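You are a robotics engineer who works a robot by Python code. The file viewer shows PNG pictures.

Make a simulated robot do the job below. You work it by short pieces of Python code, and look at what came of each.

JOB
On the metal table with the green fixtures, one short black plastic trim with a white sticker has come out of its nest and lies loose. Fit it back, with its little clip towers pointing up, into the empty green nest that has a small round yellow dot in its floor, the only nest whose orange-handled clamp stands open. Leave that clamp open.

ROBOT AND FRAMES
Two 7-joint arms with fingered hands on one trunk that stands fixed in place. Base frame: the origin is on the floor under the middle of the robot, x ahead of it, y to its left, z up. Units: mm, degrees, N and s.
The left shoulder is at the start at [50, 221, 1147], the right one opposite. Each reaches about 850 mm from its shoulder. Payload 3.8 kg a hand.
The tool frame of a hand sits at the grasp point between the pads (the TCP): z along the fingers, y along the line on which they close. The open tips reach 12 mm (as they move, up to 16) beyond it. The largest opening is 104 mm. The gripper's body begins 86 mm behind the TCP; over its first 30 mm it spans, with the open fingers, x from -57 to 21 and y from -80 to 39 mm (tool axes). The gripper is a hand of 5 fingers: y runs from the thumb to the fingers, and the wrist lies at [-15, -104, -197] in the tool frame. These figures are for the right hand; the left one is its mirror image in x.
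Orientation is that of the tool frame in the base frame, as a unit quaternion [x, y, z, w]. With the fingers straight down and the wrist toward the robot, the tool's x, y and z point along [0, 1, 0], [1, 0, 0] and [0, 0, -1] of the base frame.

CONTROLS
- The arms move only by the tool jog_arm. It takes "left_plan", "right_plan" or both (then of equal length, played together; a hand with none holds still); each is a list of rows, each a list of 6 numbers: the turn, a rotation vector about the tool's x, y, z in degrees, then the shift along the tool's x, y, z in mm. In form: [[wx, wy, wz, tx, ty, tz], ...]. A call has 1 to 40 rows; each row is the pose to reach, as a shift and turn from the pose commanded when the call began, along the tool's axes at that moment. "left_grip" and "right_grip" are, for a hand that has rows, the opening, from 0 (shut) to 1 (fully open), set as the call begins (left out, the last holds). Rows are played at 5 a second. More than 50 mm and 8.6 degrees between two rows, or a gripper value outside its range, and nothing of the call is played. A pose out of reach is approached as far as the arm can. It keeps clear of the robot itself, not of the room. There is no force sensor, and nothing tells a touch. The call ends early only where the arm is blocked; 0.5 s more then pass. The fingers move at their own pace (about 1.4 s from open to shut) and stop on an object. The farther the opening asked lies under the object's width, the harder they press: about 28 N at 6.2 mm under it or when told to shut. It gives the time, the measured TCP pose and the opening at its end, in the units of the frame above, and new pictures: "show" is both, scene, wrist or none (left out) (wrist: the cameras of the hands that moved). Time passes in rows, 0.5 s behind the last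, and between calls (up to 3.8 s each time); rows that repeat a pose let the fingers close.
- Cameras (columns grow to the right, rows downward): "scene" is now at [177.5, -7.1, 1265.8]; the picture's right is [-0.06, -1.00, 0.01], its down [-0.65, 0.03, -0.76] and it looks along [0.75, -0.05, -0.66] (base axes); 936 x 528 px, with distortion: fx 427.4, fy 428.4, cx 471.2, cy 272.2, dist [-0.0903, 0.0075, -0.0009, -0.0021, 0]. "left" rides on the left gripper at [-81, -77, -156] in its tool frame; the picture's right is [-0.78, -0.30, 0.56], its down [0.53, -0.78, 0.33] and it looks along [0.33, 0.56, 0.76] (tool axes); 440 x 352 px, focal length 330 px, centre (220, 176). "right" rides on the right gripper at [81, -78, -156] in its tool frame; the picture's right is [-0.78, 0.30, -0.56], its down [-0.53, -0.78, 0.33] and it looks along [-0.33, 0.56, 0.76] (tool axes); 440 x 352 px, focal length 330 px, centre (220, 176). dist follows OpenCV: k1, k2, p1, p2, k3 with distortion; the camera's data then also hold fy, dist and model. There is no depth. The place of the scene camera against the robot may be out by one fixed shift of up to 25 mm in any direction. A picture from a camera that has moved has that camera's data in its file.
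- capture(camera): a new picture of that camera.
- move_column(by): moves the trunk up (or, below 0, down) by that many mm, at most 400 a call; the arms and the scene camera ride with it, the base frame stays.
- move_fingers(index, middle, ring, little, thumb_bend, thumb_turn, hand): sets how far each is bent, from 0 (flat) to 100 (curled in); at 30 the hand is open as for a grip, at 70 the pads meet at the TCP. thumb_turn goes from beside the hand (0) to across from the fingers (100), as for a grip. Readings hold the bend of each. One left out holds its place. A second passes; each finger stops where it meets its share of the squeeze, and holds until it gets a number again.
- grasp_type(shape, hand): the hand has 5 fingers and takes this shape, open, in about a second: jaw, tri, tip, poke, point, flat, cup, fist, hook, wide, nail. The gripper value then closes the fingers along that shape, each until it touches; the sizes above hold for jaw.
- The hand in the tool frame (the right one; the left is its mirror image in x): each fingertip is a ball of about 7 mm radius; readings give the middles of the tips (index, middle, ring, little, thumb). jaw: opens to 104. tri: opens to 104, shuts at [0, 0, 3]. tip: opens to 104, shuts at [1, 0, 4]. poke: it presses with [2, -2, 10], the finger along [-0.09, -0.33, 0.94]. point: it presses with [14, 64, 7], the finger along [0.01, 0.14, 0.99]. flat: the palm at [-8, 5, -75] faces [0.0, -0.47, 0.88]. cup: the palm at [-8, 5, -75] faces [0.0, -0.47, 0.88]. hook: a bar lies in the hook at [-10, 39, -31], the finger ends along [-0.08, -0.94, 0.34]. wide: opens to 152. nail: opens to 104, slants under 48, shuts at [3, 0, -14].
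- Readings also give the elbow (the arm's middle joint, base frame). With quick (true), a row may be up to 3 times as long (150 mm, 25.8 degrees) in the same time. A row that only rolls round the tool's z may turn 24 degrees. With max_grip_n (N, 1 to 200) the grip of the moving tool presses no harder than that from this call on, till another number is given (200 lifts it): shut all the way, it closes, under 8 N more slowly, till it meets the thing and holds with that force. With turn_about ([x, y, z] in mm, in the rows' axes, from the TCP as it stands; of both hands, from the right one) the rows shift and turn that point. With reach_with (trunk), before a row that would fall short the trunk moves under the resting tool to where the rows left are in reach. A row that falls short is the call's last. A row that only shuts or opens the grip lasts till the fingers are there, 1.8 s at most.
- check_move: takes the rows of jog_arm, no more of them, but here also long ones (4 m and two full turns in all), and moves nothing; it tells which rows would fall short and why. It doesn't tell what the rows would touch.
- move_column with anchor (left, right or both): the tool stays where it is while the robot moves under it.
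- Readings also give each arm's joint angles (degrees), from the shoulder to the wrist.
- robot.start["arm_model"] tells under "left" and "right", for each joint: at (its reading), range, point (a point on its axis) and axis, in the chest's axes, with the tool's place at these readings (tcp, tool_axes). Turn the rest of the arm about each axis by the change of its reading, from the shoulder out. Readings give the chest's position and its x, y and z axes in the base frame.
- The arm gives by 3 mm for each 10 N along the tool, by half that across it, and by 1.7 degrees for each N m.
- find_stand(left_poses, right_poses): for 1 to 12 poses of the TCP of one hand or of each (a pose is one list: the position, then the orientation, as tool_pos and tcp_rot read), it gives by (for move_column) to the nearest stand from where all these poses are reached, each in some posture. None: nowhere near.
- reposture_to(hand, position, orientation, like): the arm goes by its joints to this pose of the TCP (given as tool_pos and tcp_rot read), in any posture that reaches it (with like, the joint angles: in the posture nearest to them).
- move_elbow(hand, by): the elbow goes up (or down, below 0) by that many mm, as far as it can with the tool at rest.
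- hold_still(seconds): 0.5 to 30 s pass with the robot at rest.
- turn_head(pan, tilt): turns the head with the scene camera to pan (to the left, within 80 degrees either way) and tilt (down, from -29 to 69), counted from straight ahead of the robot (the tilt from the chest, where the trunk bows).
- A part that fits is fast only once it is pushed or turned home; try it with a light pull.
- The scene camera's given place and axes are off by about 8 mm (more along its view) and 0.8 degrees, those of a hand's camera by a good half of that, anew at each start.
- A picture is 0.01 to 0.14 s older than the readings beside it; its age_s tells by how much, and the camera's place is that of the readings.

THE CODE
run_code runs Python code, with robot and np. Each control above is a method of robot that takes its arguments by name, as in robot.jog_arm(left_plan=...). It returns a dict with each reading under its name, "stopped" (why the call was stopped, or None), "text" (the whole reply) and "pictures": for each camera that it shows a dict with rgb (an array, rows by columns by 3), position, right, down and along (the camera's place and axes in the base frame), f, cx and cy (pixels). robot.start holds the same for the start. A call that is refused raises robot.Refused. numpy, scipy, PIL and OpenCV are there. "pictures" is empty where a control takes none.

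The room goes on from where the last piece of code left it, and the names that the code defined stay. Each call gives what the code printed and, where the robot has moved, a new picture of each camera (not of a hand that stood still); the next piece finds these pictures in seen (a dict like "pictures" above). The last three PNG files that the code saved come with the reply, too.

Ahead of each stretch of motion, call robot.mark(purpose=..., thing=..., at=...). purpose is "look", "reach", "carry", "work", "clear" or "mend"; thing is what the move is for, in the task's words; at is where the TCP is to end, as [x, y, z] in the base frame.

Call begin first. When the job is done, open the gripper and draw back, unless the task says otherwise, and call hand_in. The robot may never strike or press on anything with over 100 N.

Request:
begin()

```text
The code runs in /workdir/runs/start0.
time: 0.0
left_tool_pos: [459.2, 264.2, 1062.6]
left_tcp_rot: [0.708, 0.707, 0.0, 0.001]
left_opening: 103.6
left_shape: jaw
left_bend: [30.0, 30.0, 30.0, 30.0, 30.0, 97.0]
left_fingertips: [[-6.1, 57.8, 3.0], [11.2, 59.2, 3.5], [28.1, 59.9, 0.1], [43.2, 56.5, -18.9], [0.0, -58.8, 2.2]]
left_joint angles: [48.5, 49.1, -8.5, 127.3, 53.8, -110.8, 35.0]
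left_elbow: [196.9, 436.5, 1016.9]
right_tool_pos: [415.2, -116.1, 1101.7]
right_tcp_rot: [0.707, 0.707, 0.0, 0.0]
right_opening: 103.6
right_shape: jaw
right_bend: [30.0, 30.0, 30.0, 30.0, 30.0, 97.0]
right_fingertips: [[6.1, 57.6, 3.3], [-10.5, 59.6, 3.7], [-28.2, 58.2, 0.1], [-43.4, 57.5, -19.0], [0.0, -58.9, 1.9]]
right_joint angles: [84.8, 42.5, -45.9, 130.8, 65.0, -115.2, 68.5]
right_elbow: [279.0, -402.6, 1112.8]
trunk travel left (down, up): [-225.0, 231.0]
chest position: [11.6, 0.7, 1151.5]
chest axes: [[0.99, 0.0, -0.1411], [0.0, 1.0, 0.0], [0.1411, 0.0, 0.99]]
head pan, tilt: [-3.4, 32.9]
at 0 s; pictures: scene, right, left
```

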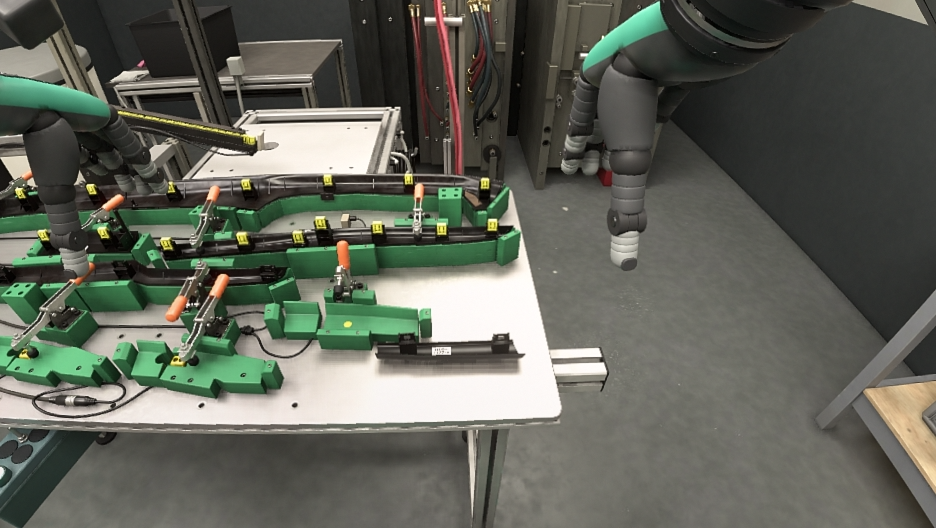

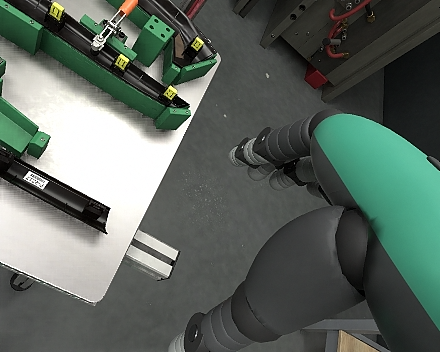

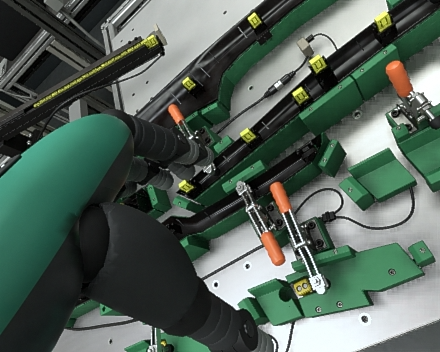

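```python
import numpy as np, cv2
from PIL import Image
S=robot.start
print(S.keys())
for k,p in S['pictures'].items():
    print(k,{a:(b if a!='rgb' else b.shape) for a,b in p.items()})
print(S['arm_model'])
def crop(p,x0,y0,x1,y1,s,name):
    im=Image.fromarray(p['rgb'] if isinstance(p,dict) else p).crop((x0,y0,x1,y1)).resize((int((x1-x0)*s),int((y1-y0)*s)),Image.LANCZOS)
    im.save(name)
crop(S['pictures']['scene'],250,220,570,400,4,'a.png')
crop(S['pictures']['right'],0,60,200,280,5,'b.png')
crop(S['pictures']['left'],280,30,440,280,5,'c.png')
```

```text
dict_keys(['stopped', 'text', 'time', 'left_tool_pos', 'left_tcp_rot', 'left_opening', 'left_shape', 'left_bend', 'left_fingertips', 'left_joint angles', 'left_elbow', 'right_tool_pos', 'right_tcp_rot', 'right_opening', 'right_shape', 'right_bend', 'right_fingertips', 'right_joint angles', 'right_elbow', 'trunk travel left (down, up)', 'chest position', 'chest axes', 'head pan, tilt', 'pictures', 'arm_model'])
scene {'position': array([ 177.5,   -7.1, 1265.8]), 'right': array([-0.0595, -0.9982,  0.0085]), 'down': array([-0.6548,  0.0326, -0.7551]), 'along': array([ 0.7534, -0.0505, -0.6556]), 'f': 427.4, 'cx': 471.2, 'cy': 272.2, 'fy': 428.4, 'dist': array([-0.0903,  0.0075, -0.0009, -0.0021,  0.    ]), 'model': 'radial', 'age_s': 0.043, 'rgb': (528, 936, 3)}
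right {'position': array([ 337.4,  -34.8, 1258.2]), 'right': array([ 0.297 , -0.7749,  0.5581]), 'down': array([-0.776 , -0.5364, -0.3319]), 'along': array([ 0.5565, -0.3345, -0.7605]), 'f': 330.2, 'cx': 220.0, 'cy': 176.0, 'age_s': 0.045, 'rgb': (352, 440, 3)}
left {'position': array([ 380.8,  180.7, 1217.8]), 'right': array([-0.2976, -0.7753, -0.5572]), 'down': array([-0.7767,  0.536 , -0.331 ]), 'along': array([ 0.5553,  0.3342, -0.7616]), 'f': 330.2, 'cx': 220.0, 'cy': 176.0, 'age_s': 0.053, 'rgb': (352, 440, 3)}
{'left': {'at': [48.49, 49.06, -8.55, 127.35, 53.79, -110.76, 34.97], 'range': [[-66.0, 170.0], [-23.0, 147.0], [-147.0, 147.0], [2.0, 144.0], [-164.0, 164.0], [-115.0, 115.0], [-172.0, 172.0]], 'point': [[39.7, 152.0, 0.2], [39.7, 221.1, 0.2], [82.7, 287.2, -37.8], [204.9, 438.8, -106.8], [260.1, 398.6, -21.8], [324.8, 279.1, 155.0], [363.8, 279.1, 116.2]], 'axis': [[0.0, -1.0, 0.0], [0.6625, 0.0, 0.749], [-0.4908, -0.7554, 0.4341], [0.461, -0.648, -0.6063], [-0.29, 0.5357, -0.793], [-0.4044, -0.8196, -0.4058], [-0.7083, -0.0001, 0.7059]], 'slides': [False, False, False, False, False, False, False], 'tcp': [456.0, 264.1, -25.5], 'tool_axes': [[-0.0003, 1.0, -0.0002], [0.99, 0.0003, 0.1408], [0.1408, -0.0001, -0.99]]}, 'right': {'at': [84.77, 42.48, -45.85, 130.81, 64.97, -115.17, 68.46], 'range': [[-66.0, 170.0], [-23.0, 147.0], [-147.0, 147.0], [2.0, 144.0], [-164.0, 164.0], [-115.0, 115.0], [-172.0, 172.0]], 'point': [[39.7, -152.1, 0.2], [39.7, -221.1, 0.2], [104.0, -280.3, -5.7], [270.3, -402.7, -0.1], [290.3, -319.2, 67.1], [275.4, -131.5, 186.5], [314.4, -131.5, 147.7]], 'axis': [[0.0, -1.0, 0.0], [-0.0909, 0.0, -0.9959], [0.7344, -0.6754, -0.067], [-0.4032, -0.5137, 0.7573], [-0.0668, 0.8419, 0.5355], [0.6563, -0.3671, 0.6591], [0.7086, -0.0001, -0.7056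]], 'slides': [False, False, False, False, False, False, False], 'tcp': [406.7, -116.5, 6.0], 'tool_axes': [[0.0, 1.0, 0.0], [0.99, 0.0, 0.1412], [0.1412, 0.0, -0.99]]}}
at 0 s; pictures: a.png, b.png, c.png
```

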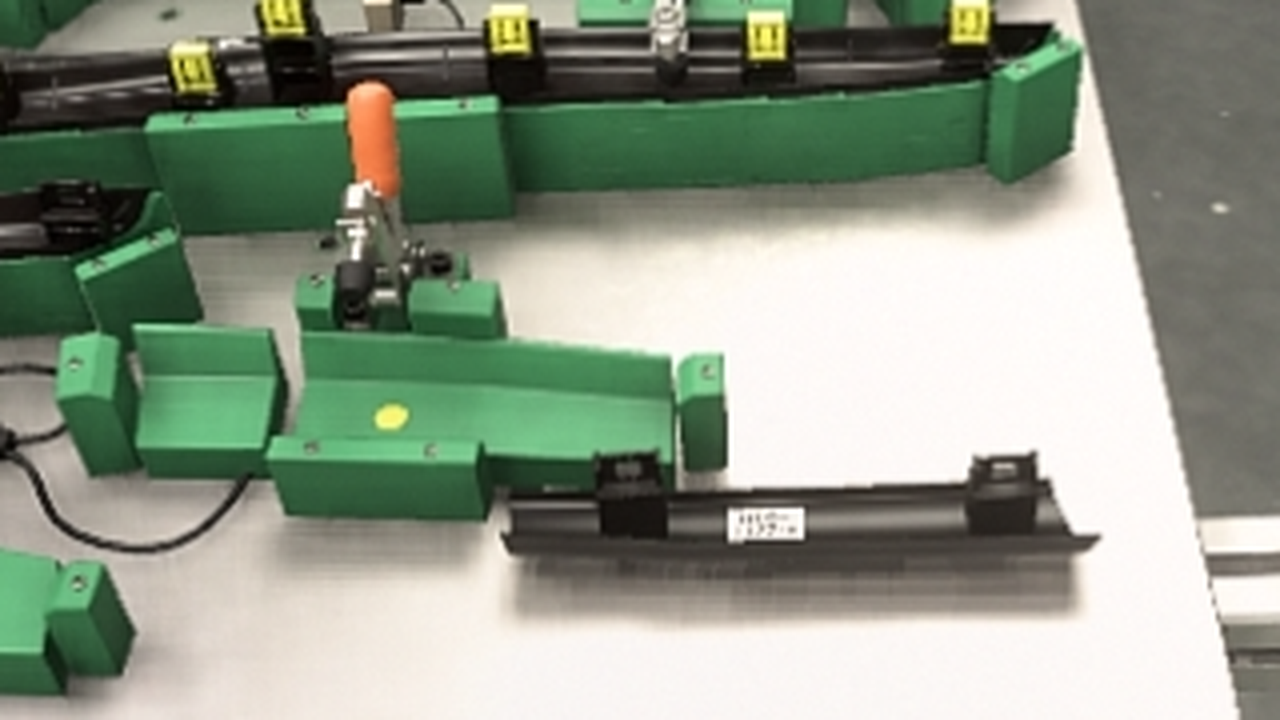

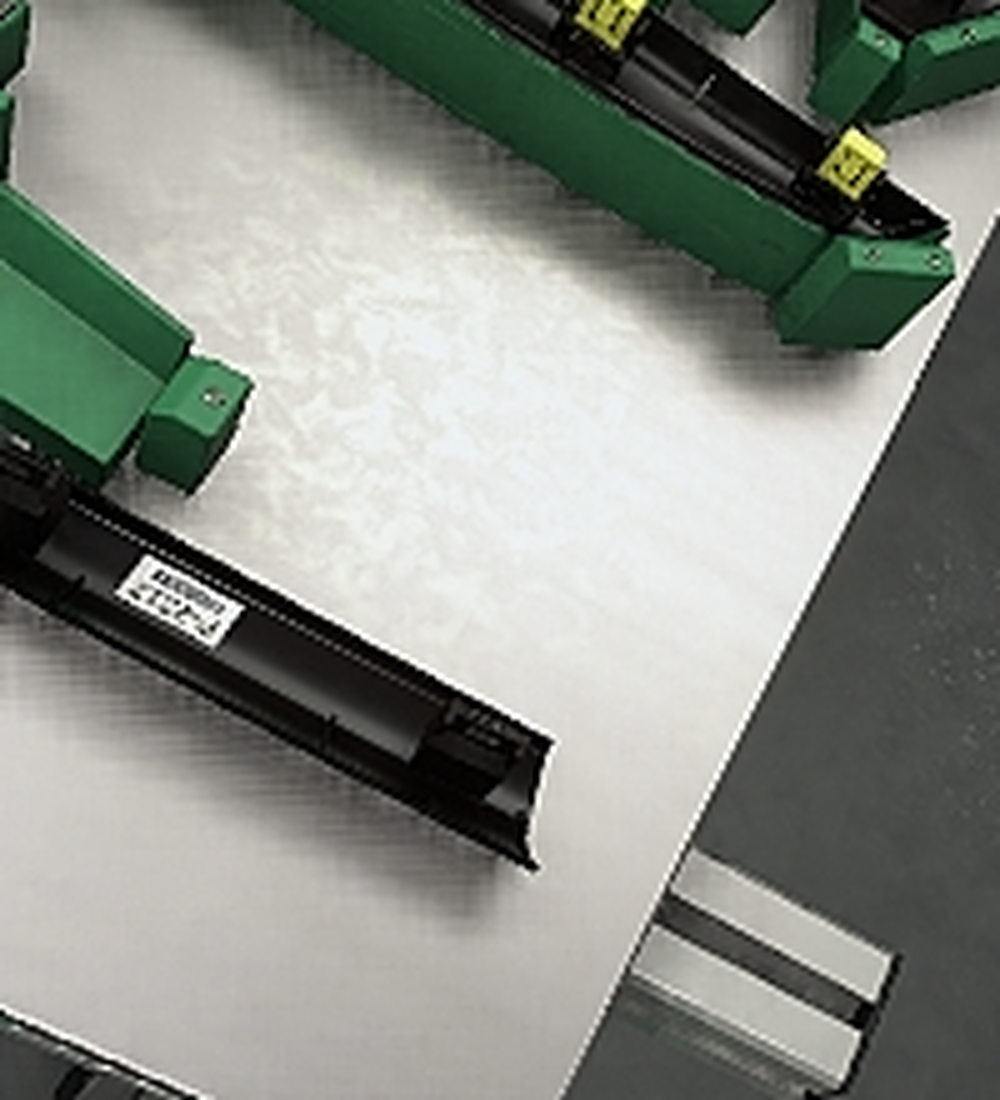

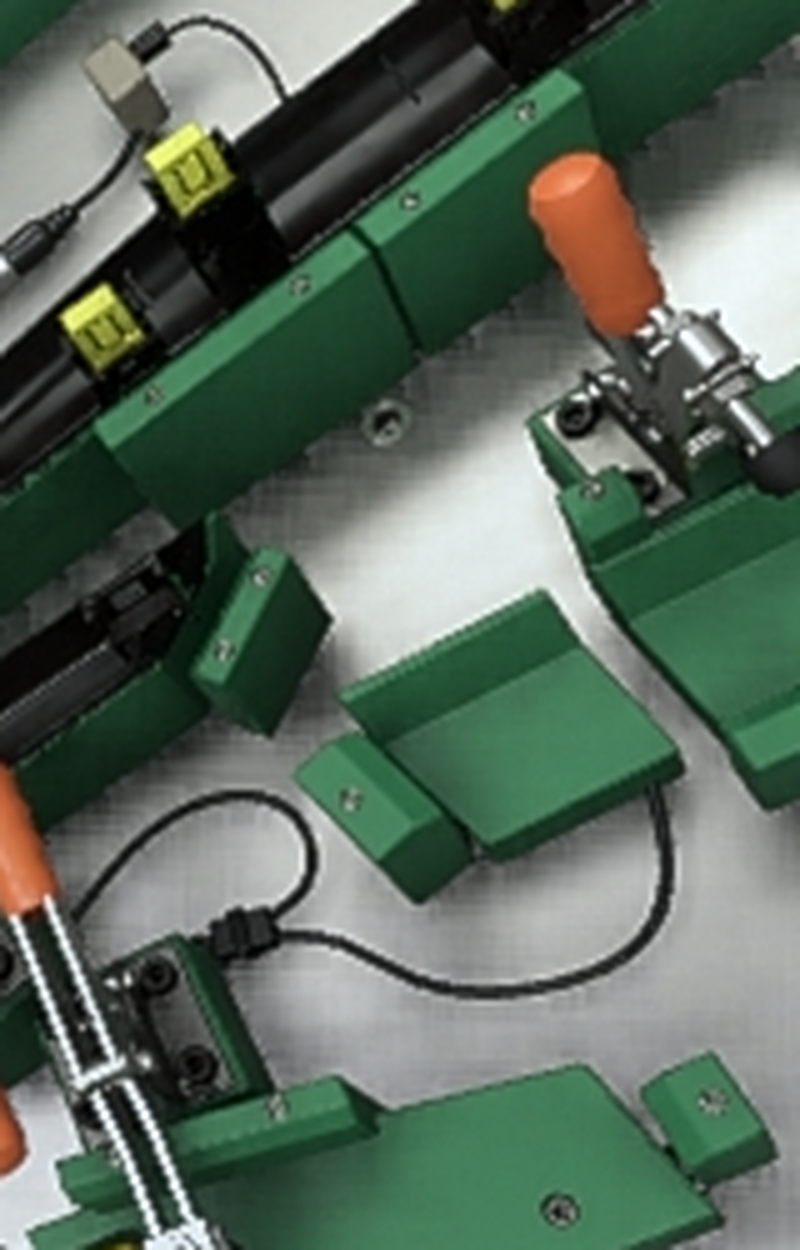

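```python
from scipy.spatial.transform import Rotation as R
from PIL import ImageDraw
def avg(cam,n=6):
    ps=[robot.capture(camera=cam)['pictures'][cam] for i in range(n)]
    p=dict(ps[-1]); p['rgb']=np.mean([q['rgb'].astype(float) for q in ps],0).round().astype(np.uint8)
    return p
def ray(p,u,v):
    x=(u-p['cx'])/p['f']; y=(v-p['cy'])/p.get('fy',p['f'])
    if 'dist' in p and p['dist'] is not None:
        K=np.array([[p['f'],0,p['cx']],[0,p.get('fy',p['f']),p['cy']],[0,0,1]])
        x,y=cv2.undistortPointsIter(np.array([[[u,v]]],float),K,np.array(p['dist'],float),None,None,(3,50,1e-9))[0,0]
    d=x*np.array(p['right'])+y*np.array(p['down'])+np.array(p['along'])
    return np.array(p['position'],float),d/np.linalg.norm(d)
def proj(p,X):
    X=np.atleast_2d(X).astype(float)-p['position']
    c=np.stack([X@p['right'],X@p['down'],X@p['along']],1)
    K=np.array([[p['f'],0,p['cx']],[0,p.get('fy',p['f']),p['cy']],[0,0,1]])
    d=np.array(p['dist'],float) if p.get('dist') is not None else np.zeros(5)
    return cv2.projectPoints(c,np.zeros(3),np.zeros(3),K,d)[0][:,0]
def onz(p,u,v,z):
    o,d=ray(p,u,v); return o+d*(z-o[2])/d[2]
def tri(*obs):
    A=np.zeros((3,3));b=np.zeros(3);rs=[]
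    for p,u,v in obs:
        o,d=ray(p,u,v);M=np.eye(3)-np.outer(d,d);A+=M;b+=M@o;rs.append((o,M))
    X=np.linalg.solve(A,b)
    return X.round(1),[round(float(np.linalg.norm(M@(X-o))),1) for o,M in rs]
def zoom(p,x0,y0,x1,y1,s,name,gamma=1.0,step=10,pts=None,lines=None):
    a=p['rgb'] if isinstance(p,dict) else p
    a=(255*(a/255.)**gamma).astype(np.uint8)
    im=Image.fromarray(a).crop((x0,y0,x1,y1)).resize((int((x1-x0)*s),int((y1-y0)*s)),Image.BICUBIC)
    d=ImageDraw.Draw(im)
    T=lambda u,v:((u-x0+.5)*s,(v-y0+.5)*s)
    for u in range((x0//step+1)*step,x1,step):
        X=T(u,0)[0]; d.line([X,0,X,8],fill=(255,0,0)); d.text((X+2,8),str(u),fill=(255,0,0))
    for v in range((y0//step+1)*step,y1,step):
        Y=T(0,v)[1]; d.line([0,Y,8,Y],fill=(255,0,0)); d.text((9,Y-5),str(v),fill=(255,0,0))
    if pts is not None:
        for u,v in pts:
            X,Y=T(u,v); d.ellipse([X-3,Y-3,X+3,Y+3],outline=(255,0,255))
    if lines is not None:
        for L in lines:
            d.line([T(u,v) for u,v in L],fill=(0,255,255))
    im.save(name)
sc0=avg('scene');r0=avg('right');l0=avg('left')
print(robot.capture(camera='scene')['text'])
zoom(sc0,360,315,540,385,8,'a.png',0.55)
zoom(sc0,255,230,445,360,8,'b.png',0.8)
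zoom(r0,0,90,130,250,8,'c.png',0.55)
```

```text
taken
at 0 s; pictures: a.png, b.png, c.png
```

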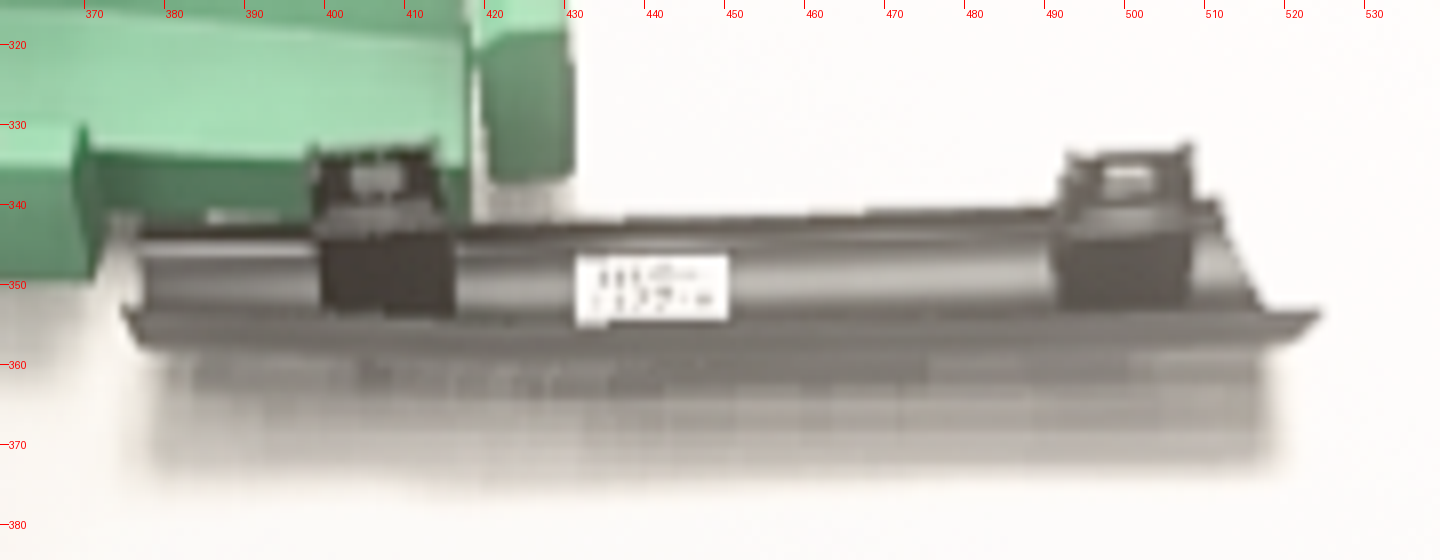

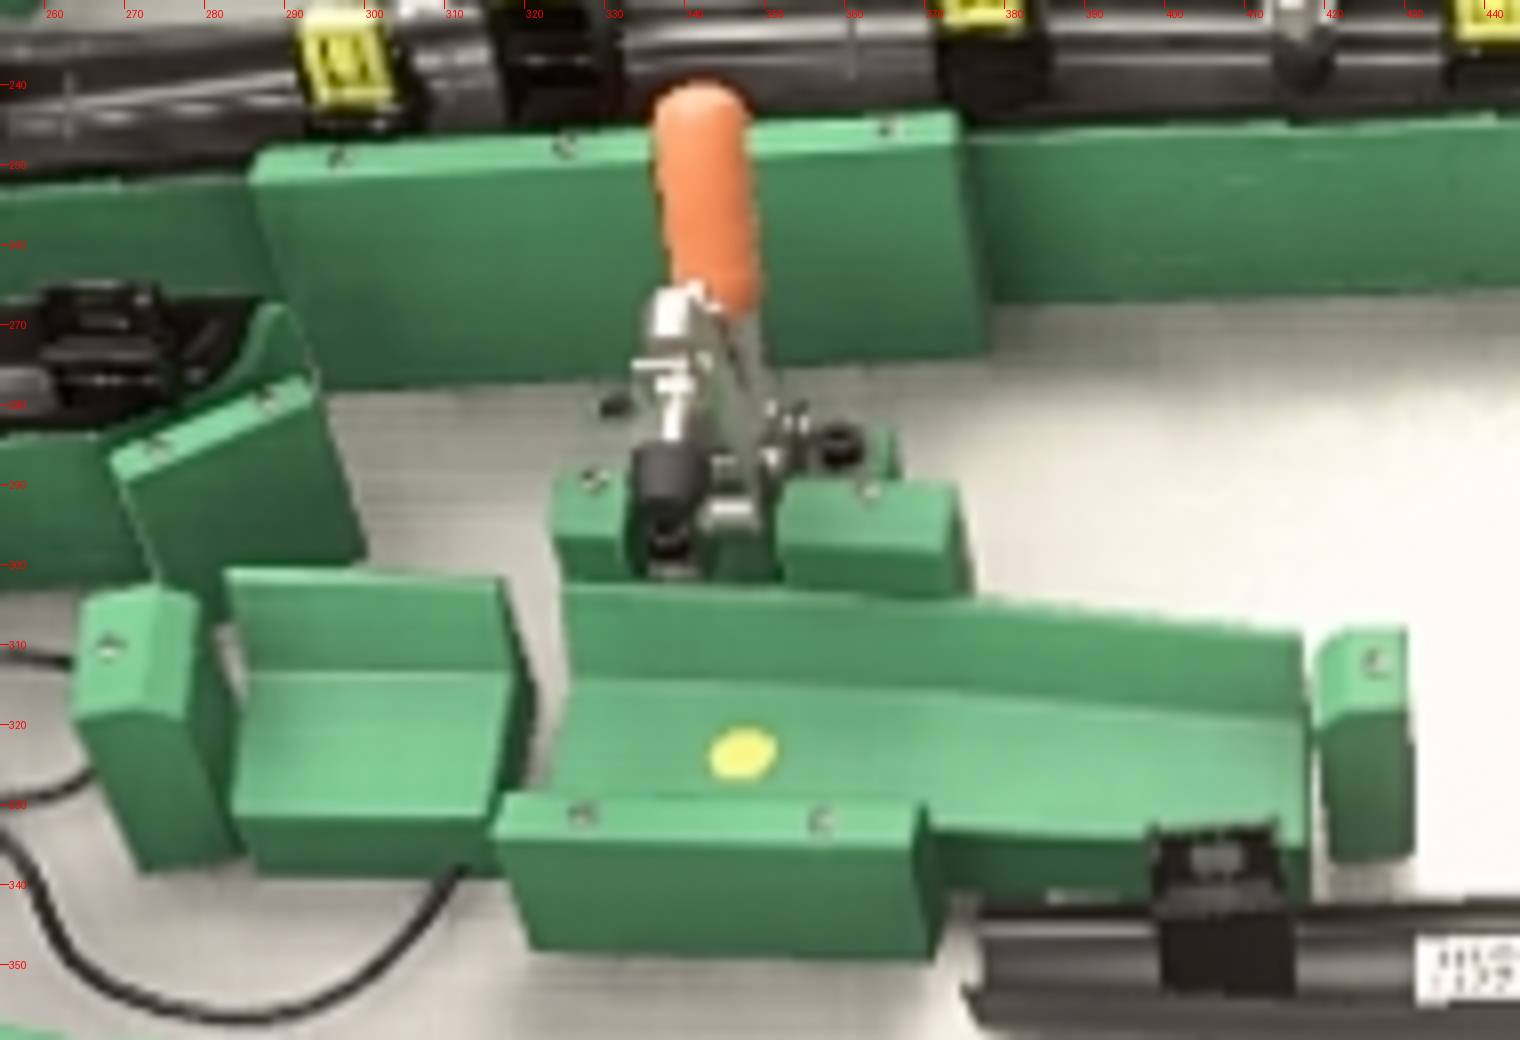

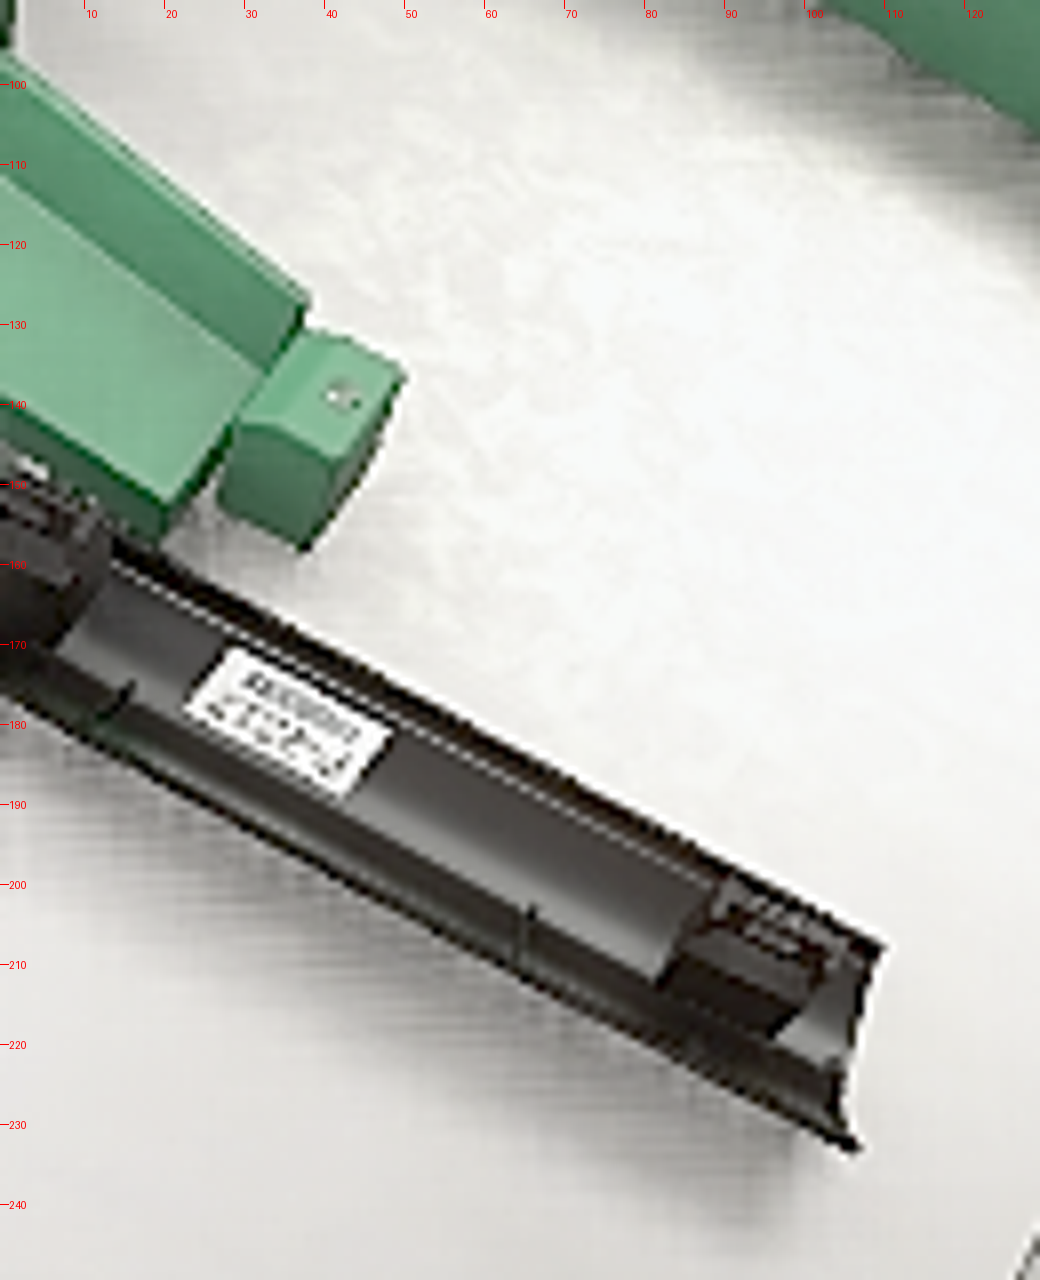

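```python
zoom(l0,320,50,440,220,8,'a.png',0.7)
zoom(r0,0,0,240,130,6,'b.png',0.7)
zoom(sc0,380,165,540,275,9,'c.png',0.8)
for n,a,b in [('screw',(426.4,312),(42.2,138.8)),('blk bot',(431,336.3),(37.7,158.3)),('blk top',(430.3,318.3),(41.3,146.6)),('floor nr',(417.5,335),(20.3,152.3)),('trim nr',(524.7,353.7),(106.8,233.2)),('trim fr',(511.7,339.5),(110,207.7)),
  ('st1',(431.5,346.4),(28,170.3)),('st2',(450.4,346.2),(48.5,181)),('st3',(450.6,354.3),(42.2,189.3)),('st4',(431.5,354.8),(22.6,178)),('wall',(417.2,308.7),(38,127))]:
    print(n,tri((sc0,*a),(r0,*b)))
```

```text
screw (array([488.3,  14.1, 941.1]), [4.5, 4.5])
blk bot (array([482.6,  10.6, 909. ]), [4.8, 4.8])
blk top (array([482.5,  10.5, 937.6]), [4.1, 4.1])
floor nr (array([473.8,  24. , 921.9]), [4.8, 4.8])
trim nr (array([444.3, -84.5, 922.2]), [4.2, 4.2])
trim fr (array([474.5, -76.1, 908.9]), [4.3, 4.3])
st1 (array([465.2,   9.9, 913.1]), [4.6, 4.6])
st2 (array([466.8, -10.2, 910.5]), [4.9, 4.9])
st3 (array([456.6, -10.1, 909.9]), [4.9, 4.9])
st4 (array([457.5,   9.9, 908.9]), [4.7, 4.7])
wall (array([499.8,  24.5, 934.5]), [4.6, 4.6])
at 0 s; pictures: a.png, b.png, c.png
```

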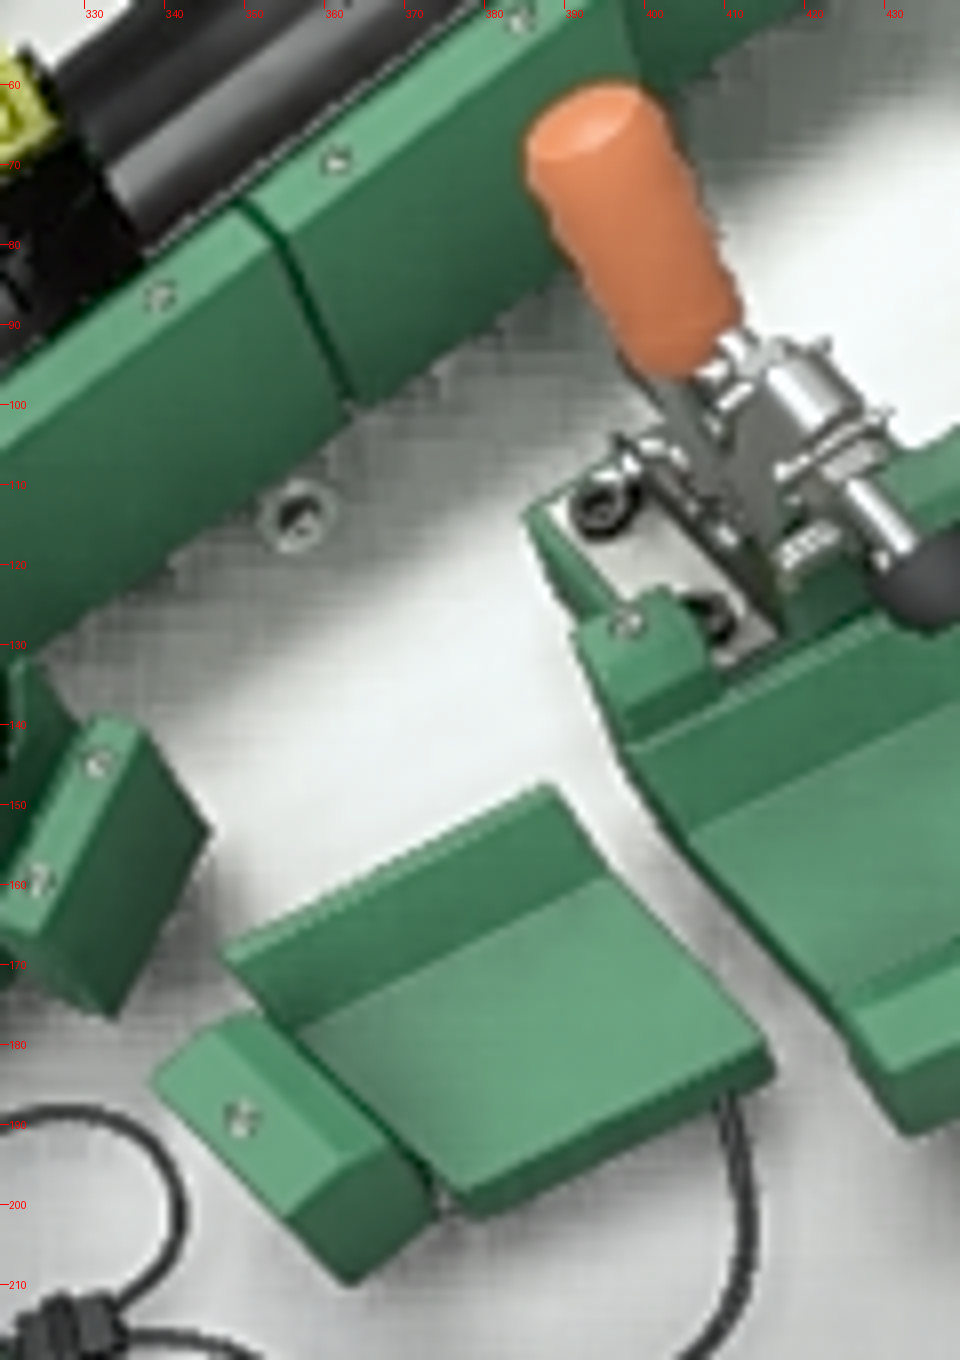

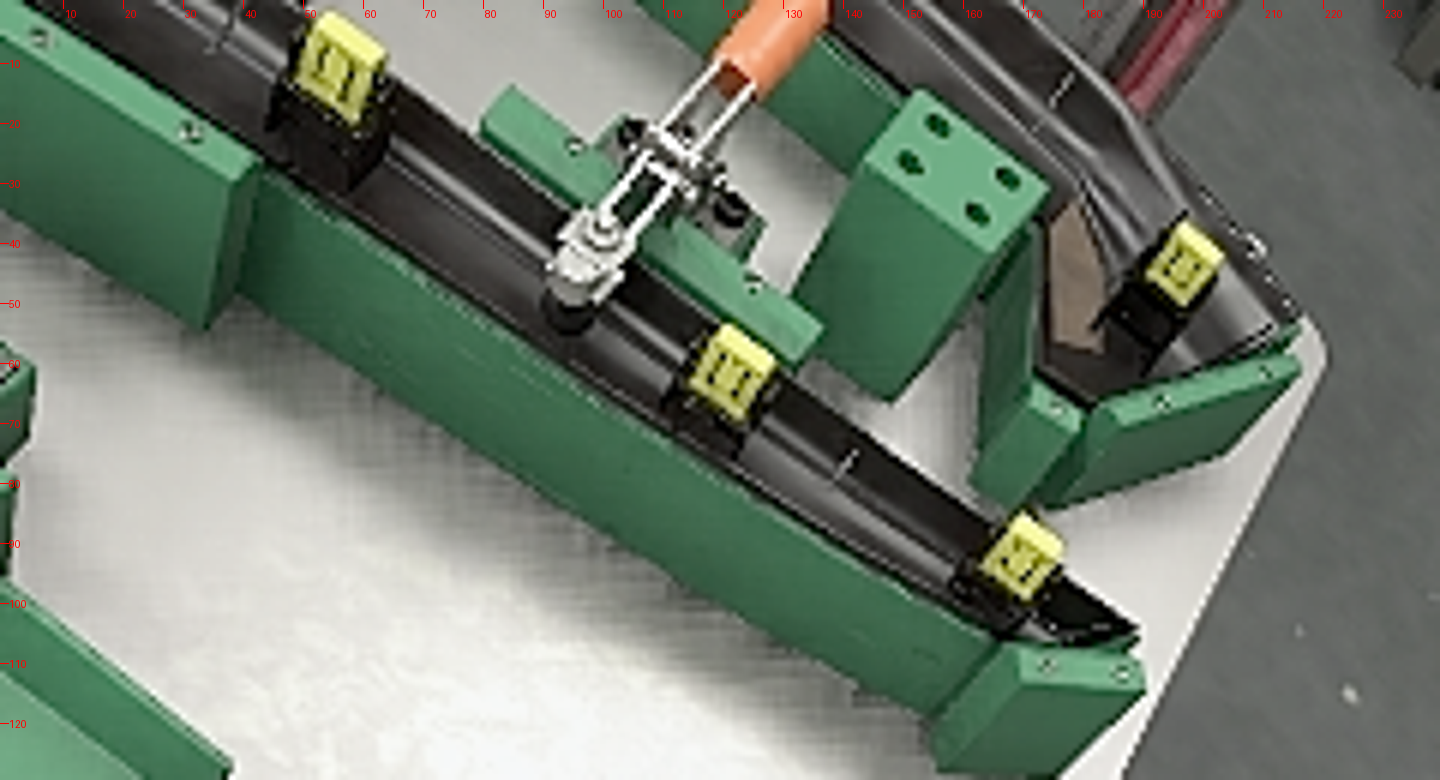

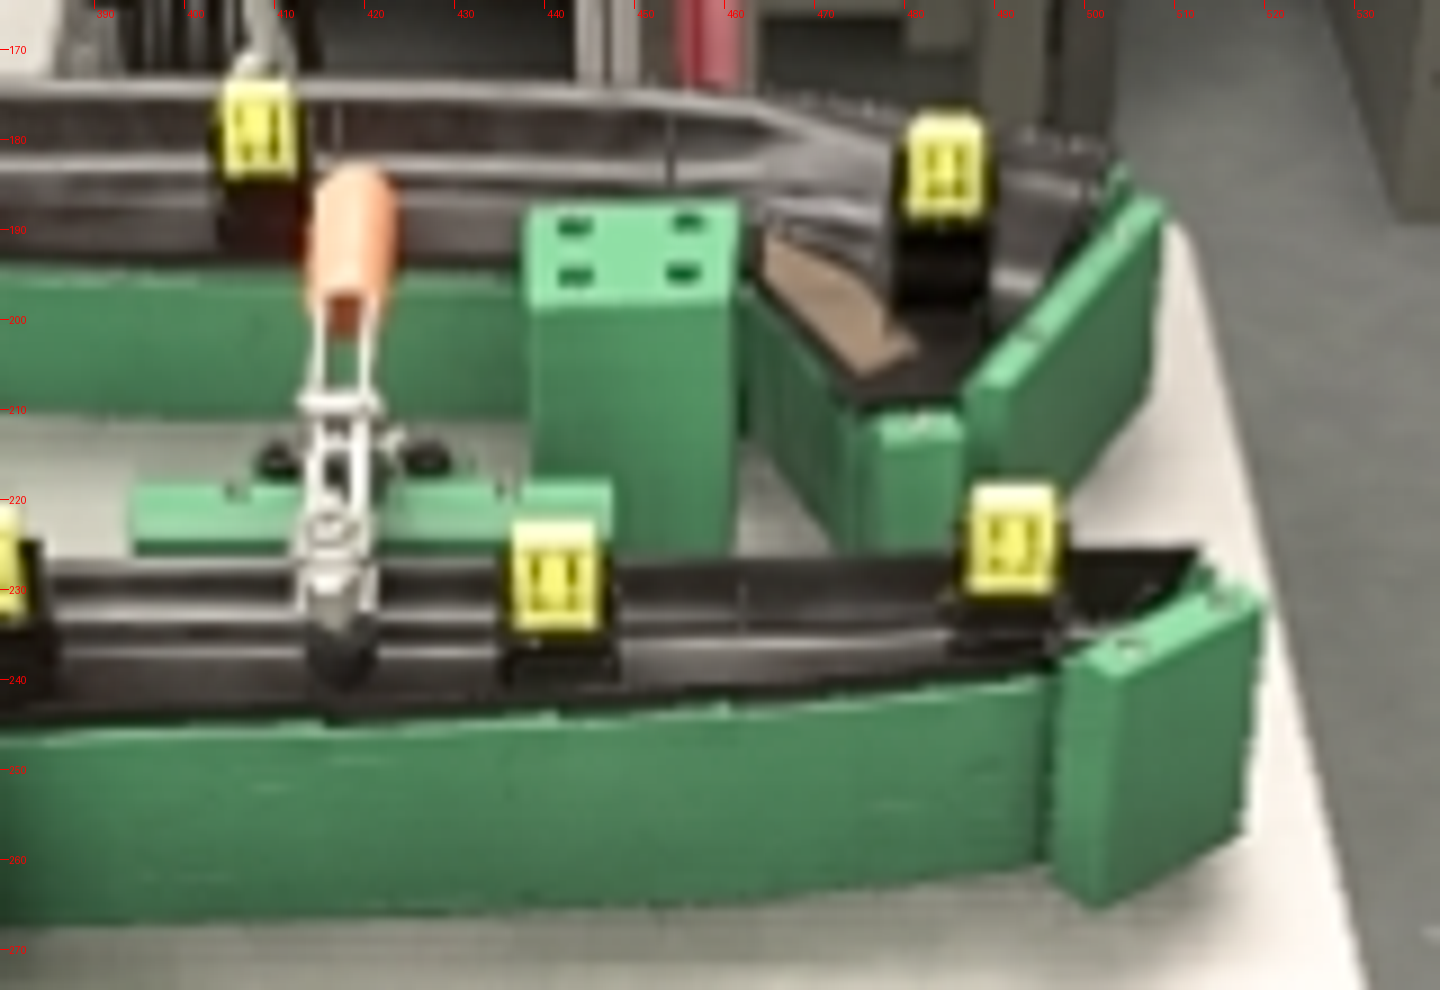

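```python
def pose(st,h):
    return np.array(st[h+'_tool_pos'],float),R.from_quat(st[h+'_tcp_rot'])
def tips(st,h):
    P,Q=pose(st,h); return P+Q.apply(np.array(st[h+'_fingertips']))
print(proj(sc0,tips(S,'right')),proj(sc0,tips(S,'left')))
zoom(sc0,540,120,680,290,7,'a.png',0.8,pts=proj(sc0,tips(S,'right')))
zoom(sc0,40,150,190,300,7,'b.png',0.8,pts=proj(sc0,tips(S,'left')))
zoom(r0,150,120,330,352,5,'c.png',0.8,pts=proj(r0,tips(S,'right')))
```

```text
[[576.08512905 183.78668018]
 [595.40340572 182.75180964]
 [617.98547266 179.43217034]
 [642.22192511 157.91801938]
 [634.59484435 280.12937619]] [[161.77826432 209.2828664 ]
 [145.35772309 209.73216718]
 [127.31636523 207.07004755]
 [100.30299401 192.17732739]
 [ 80.18295271 296.50973332]]
at 0 s; pictures: a.png, b.png, c.png
```

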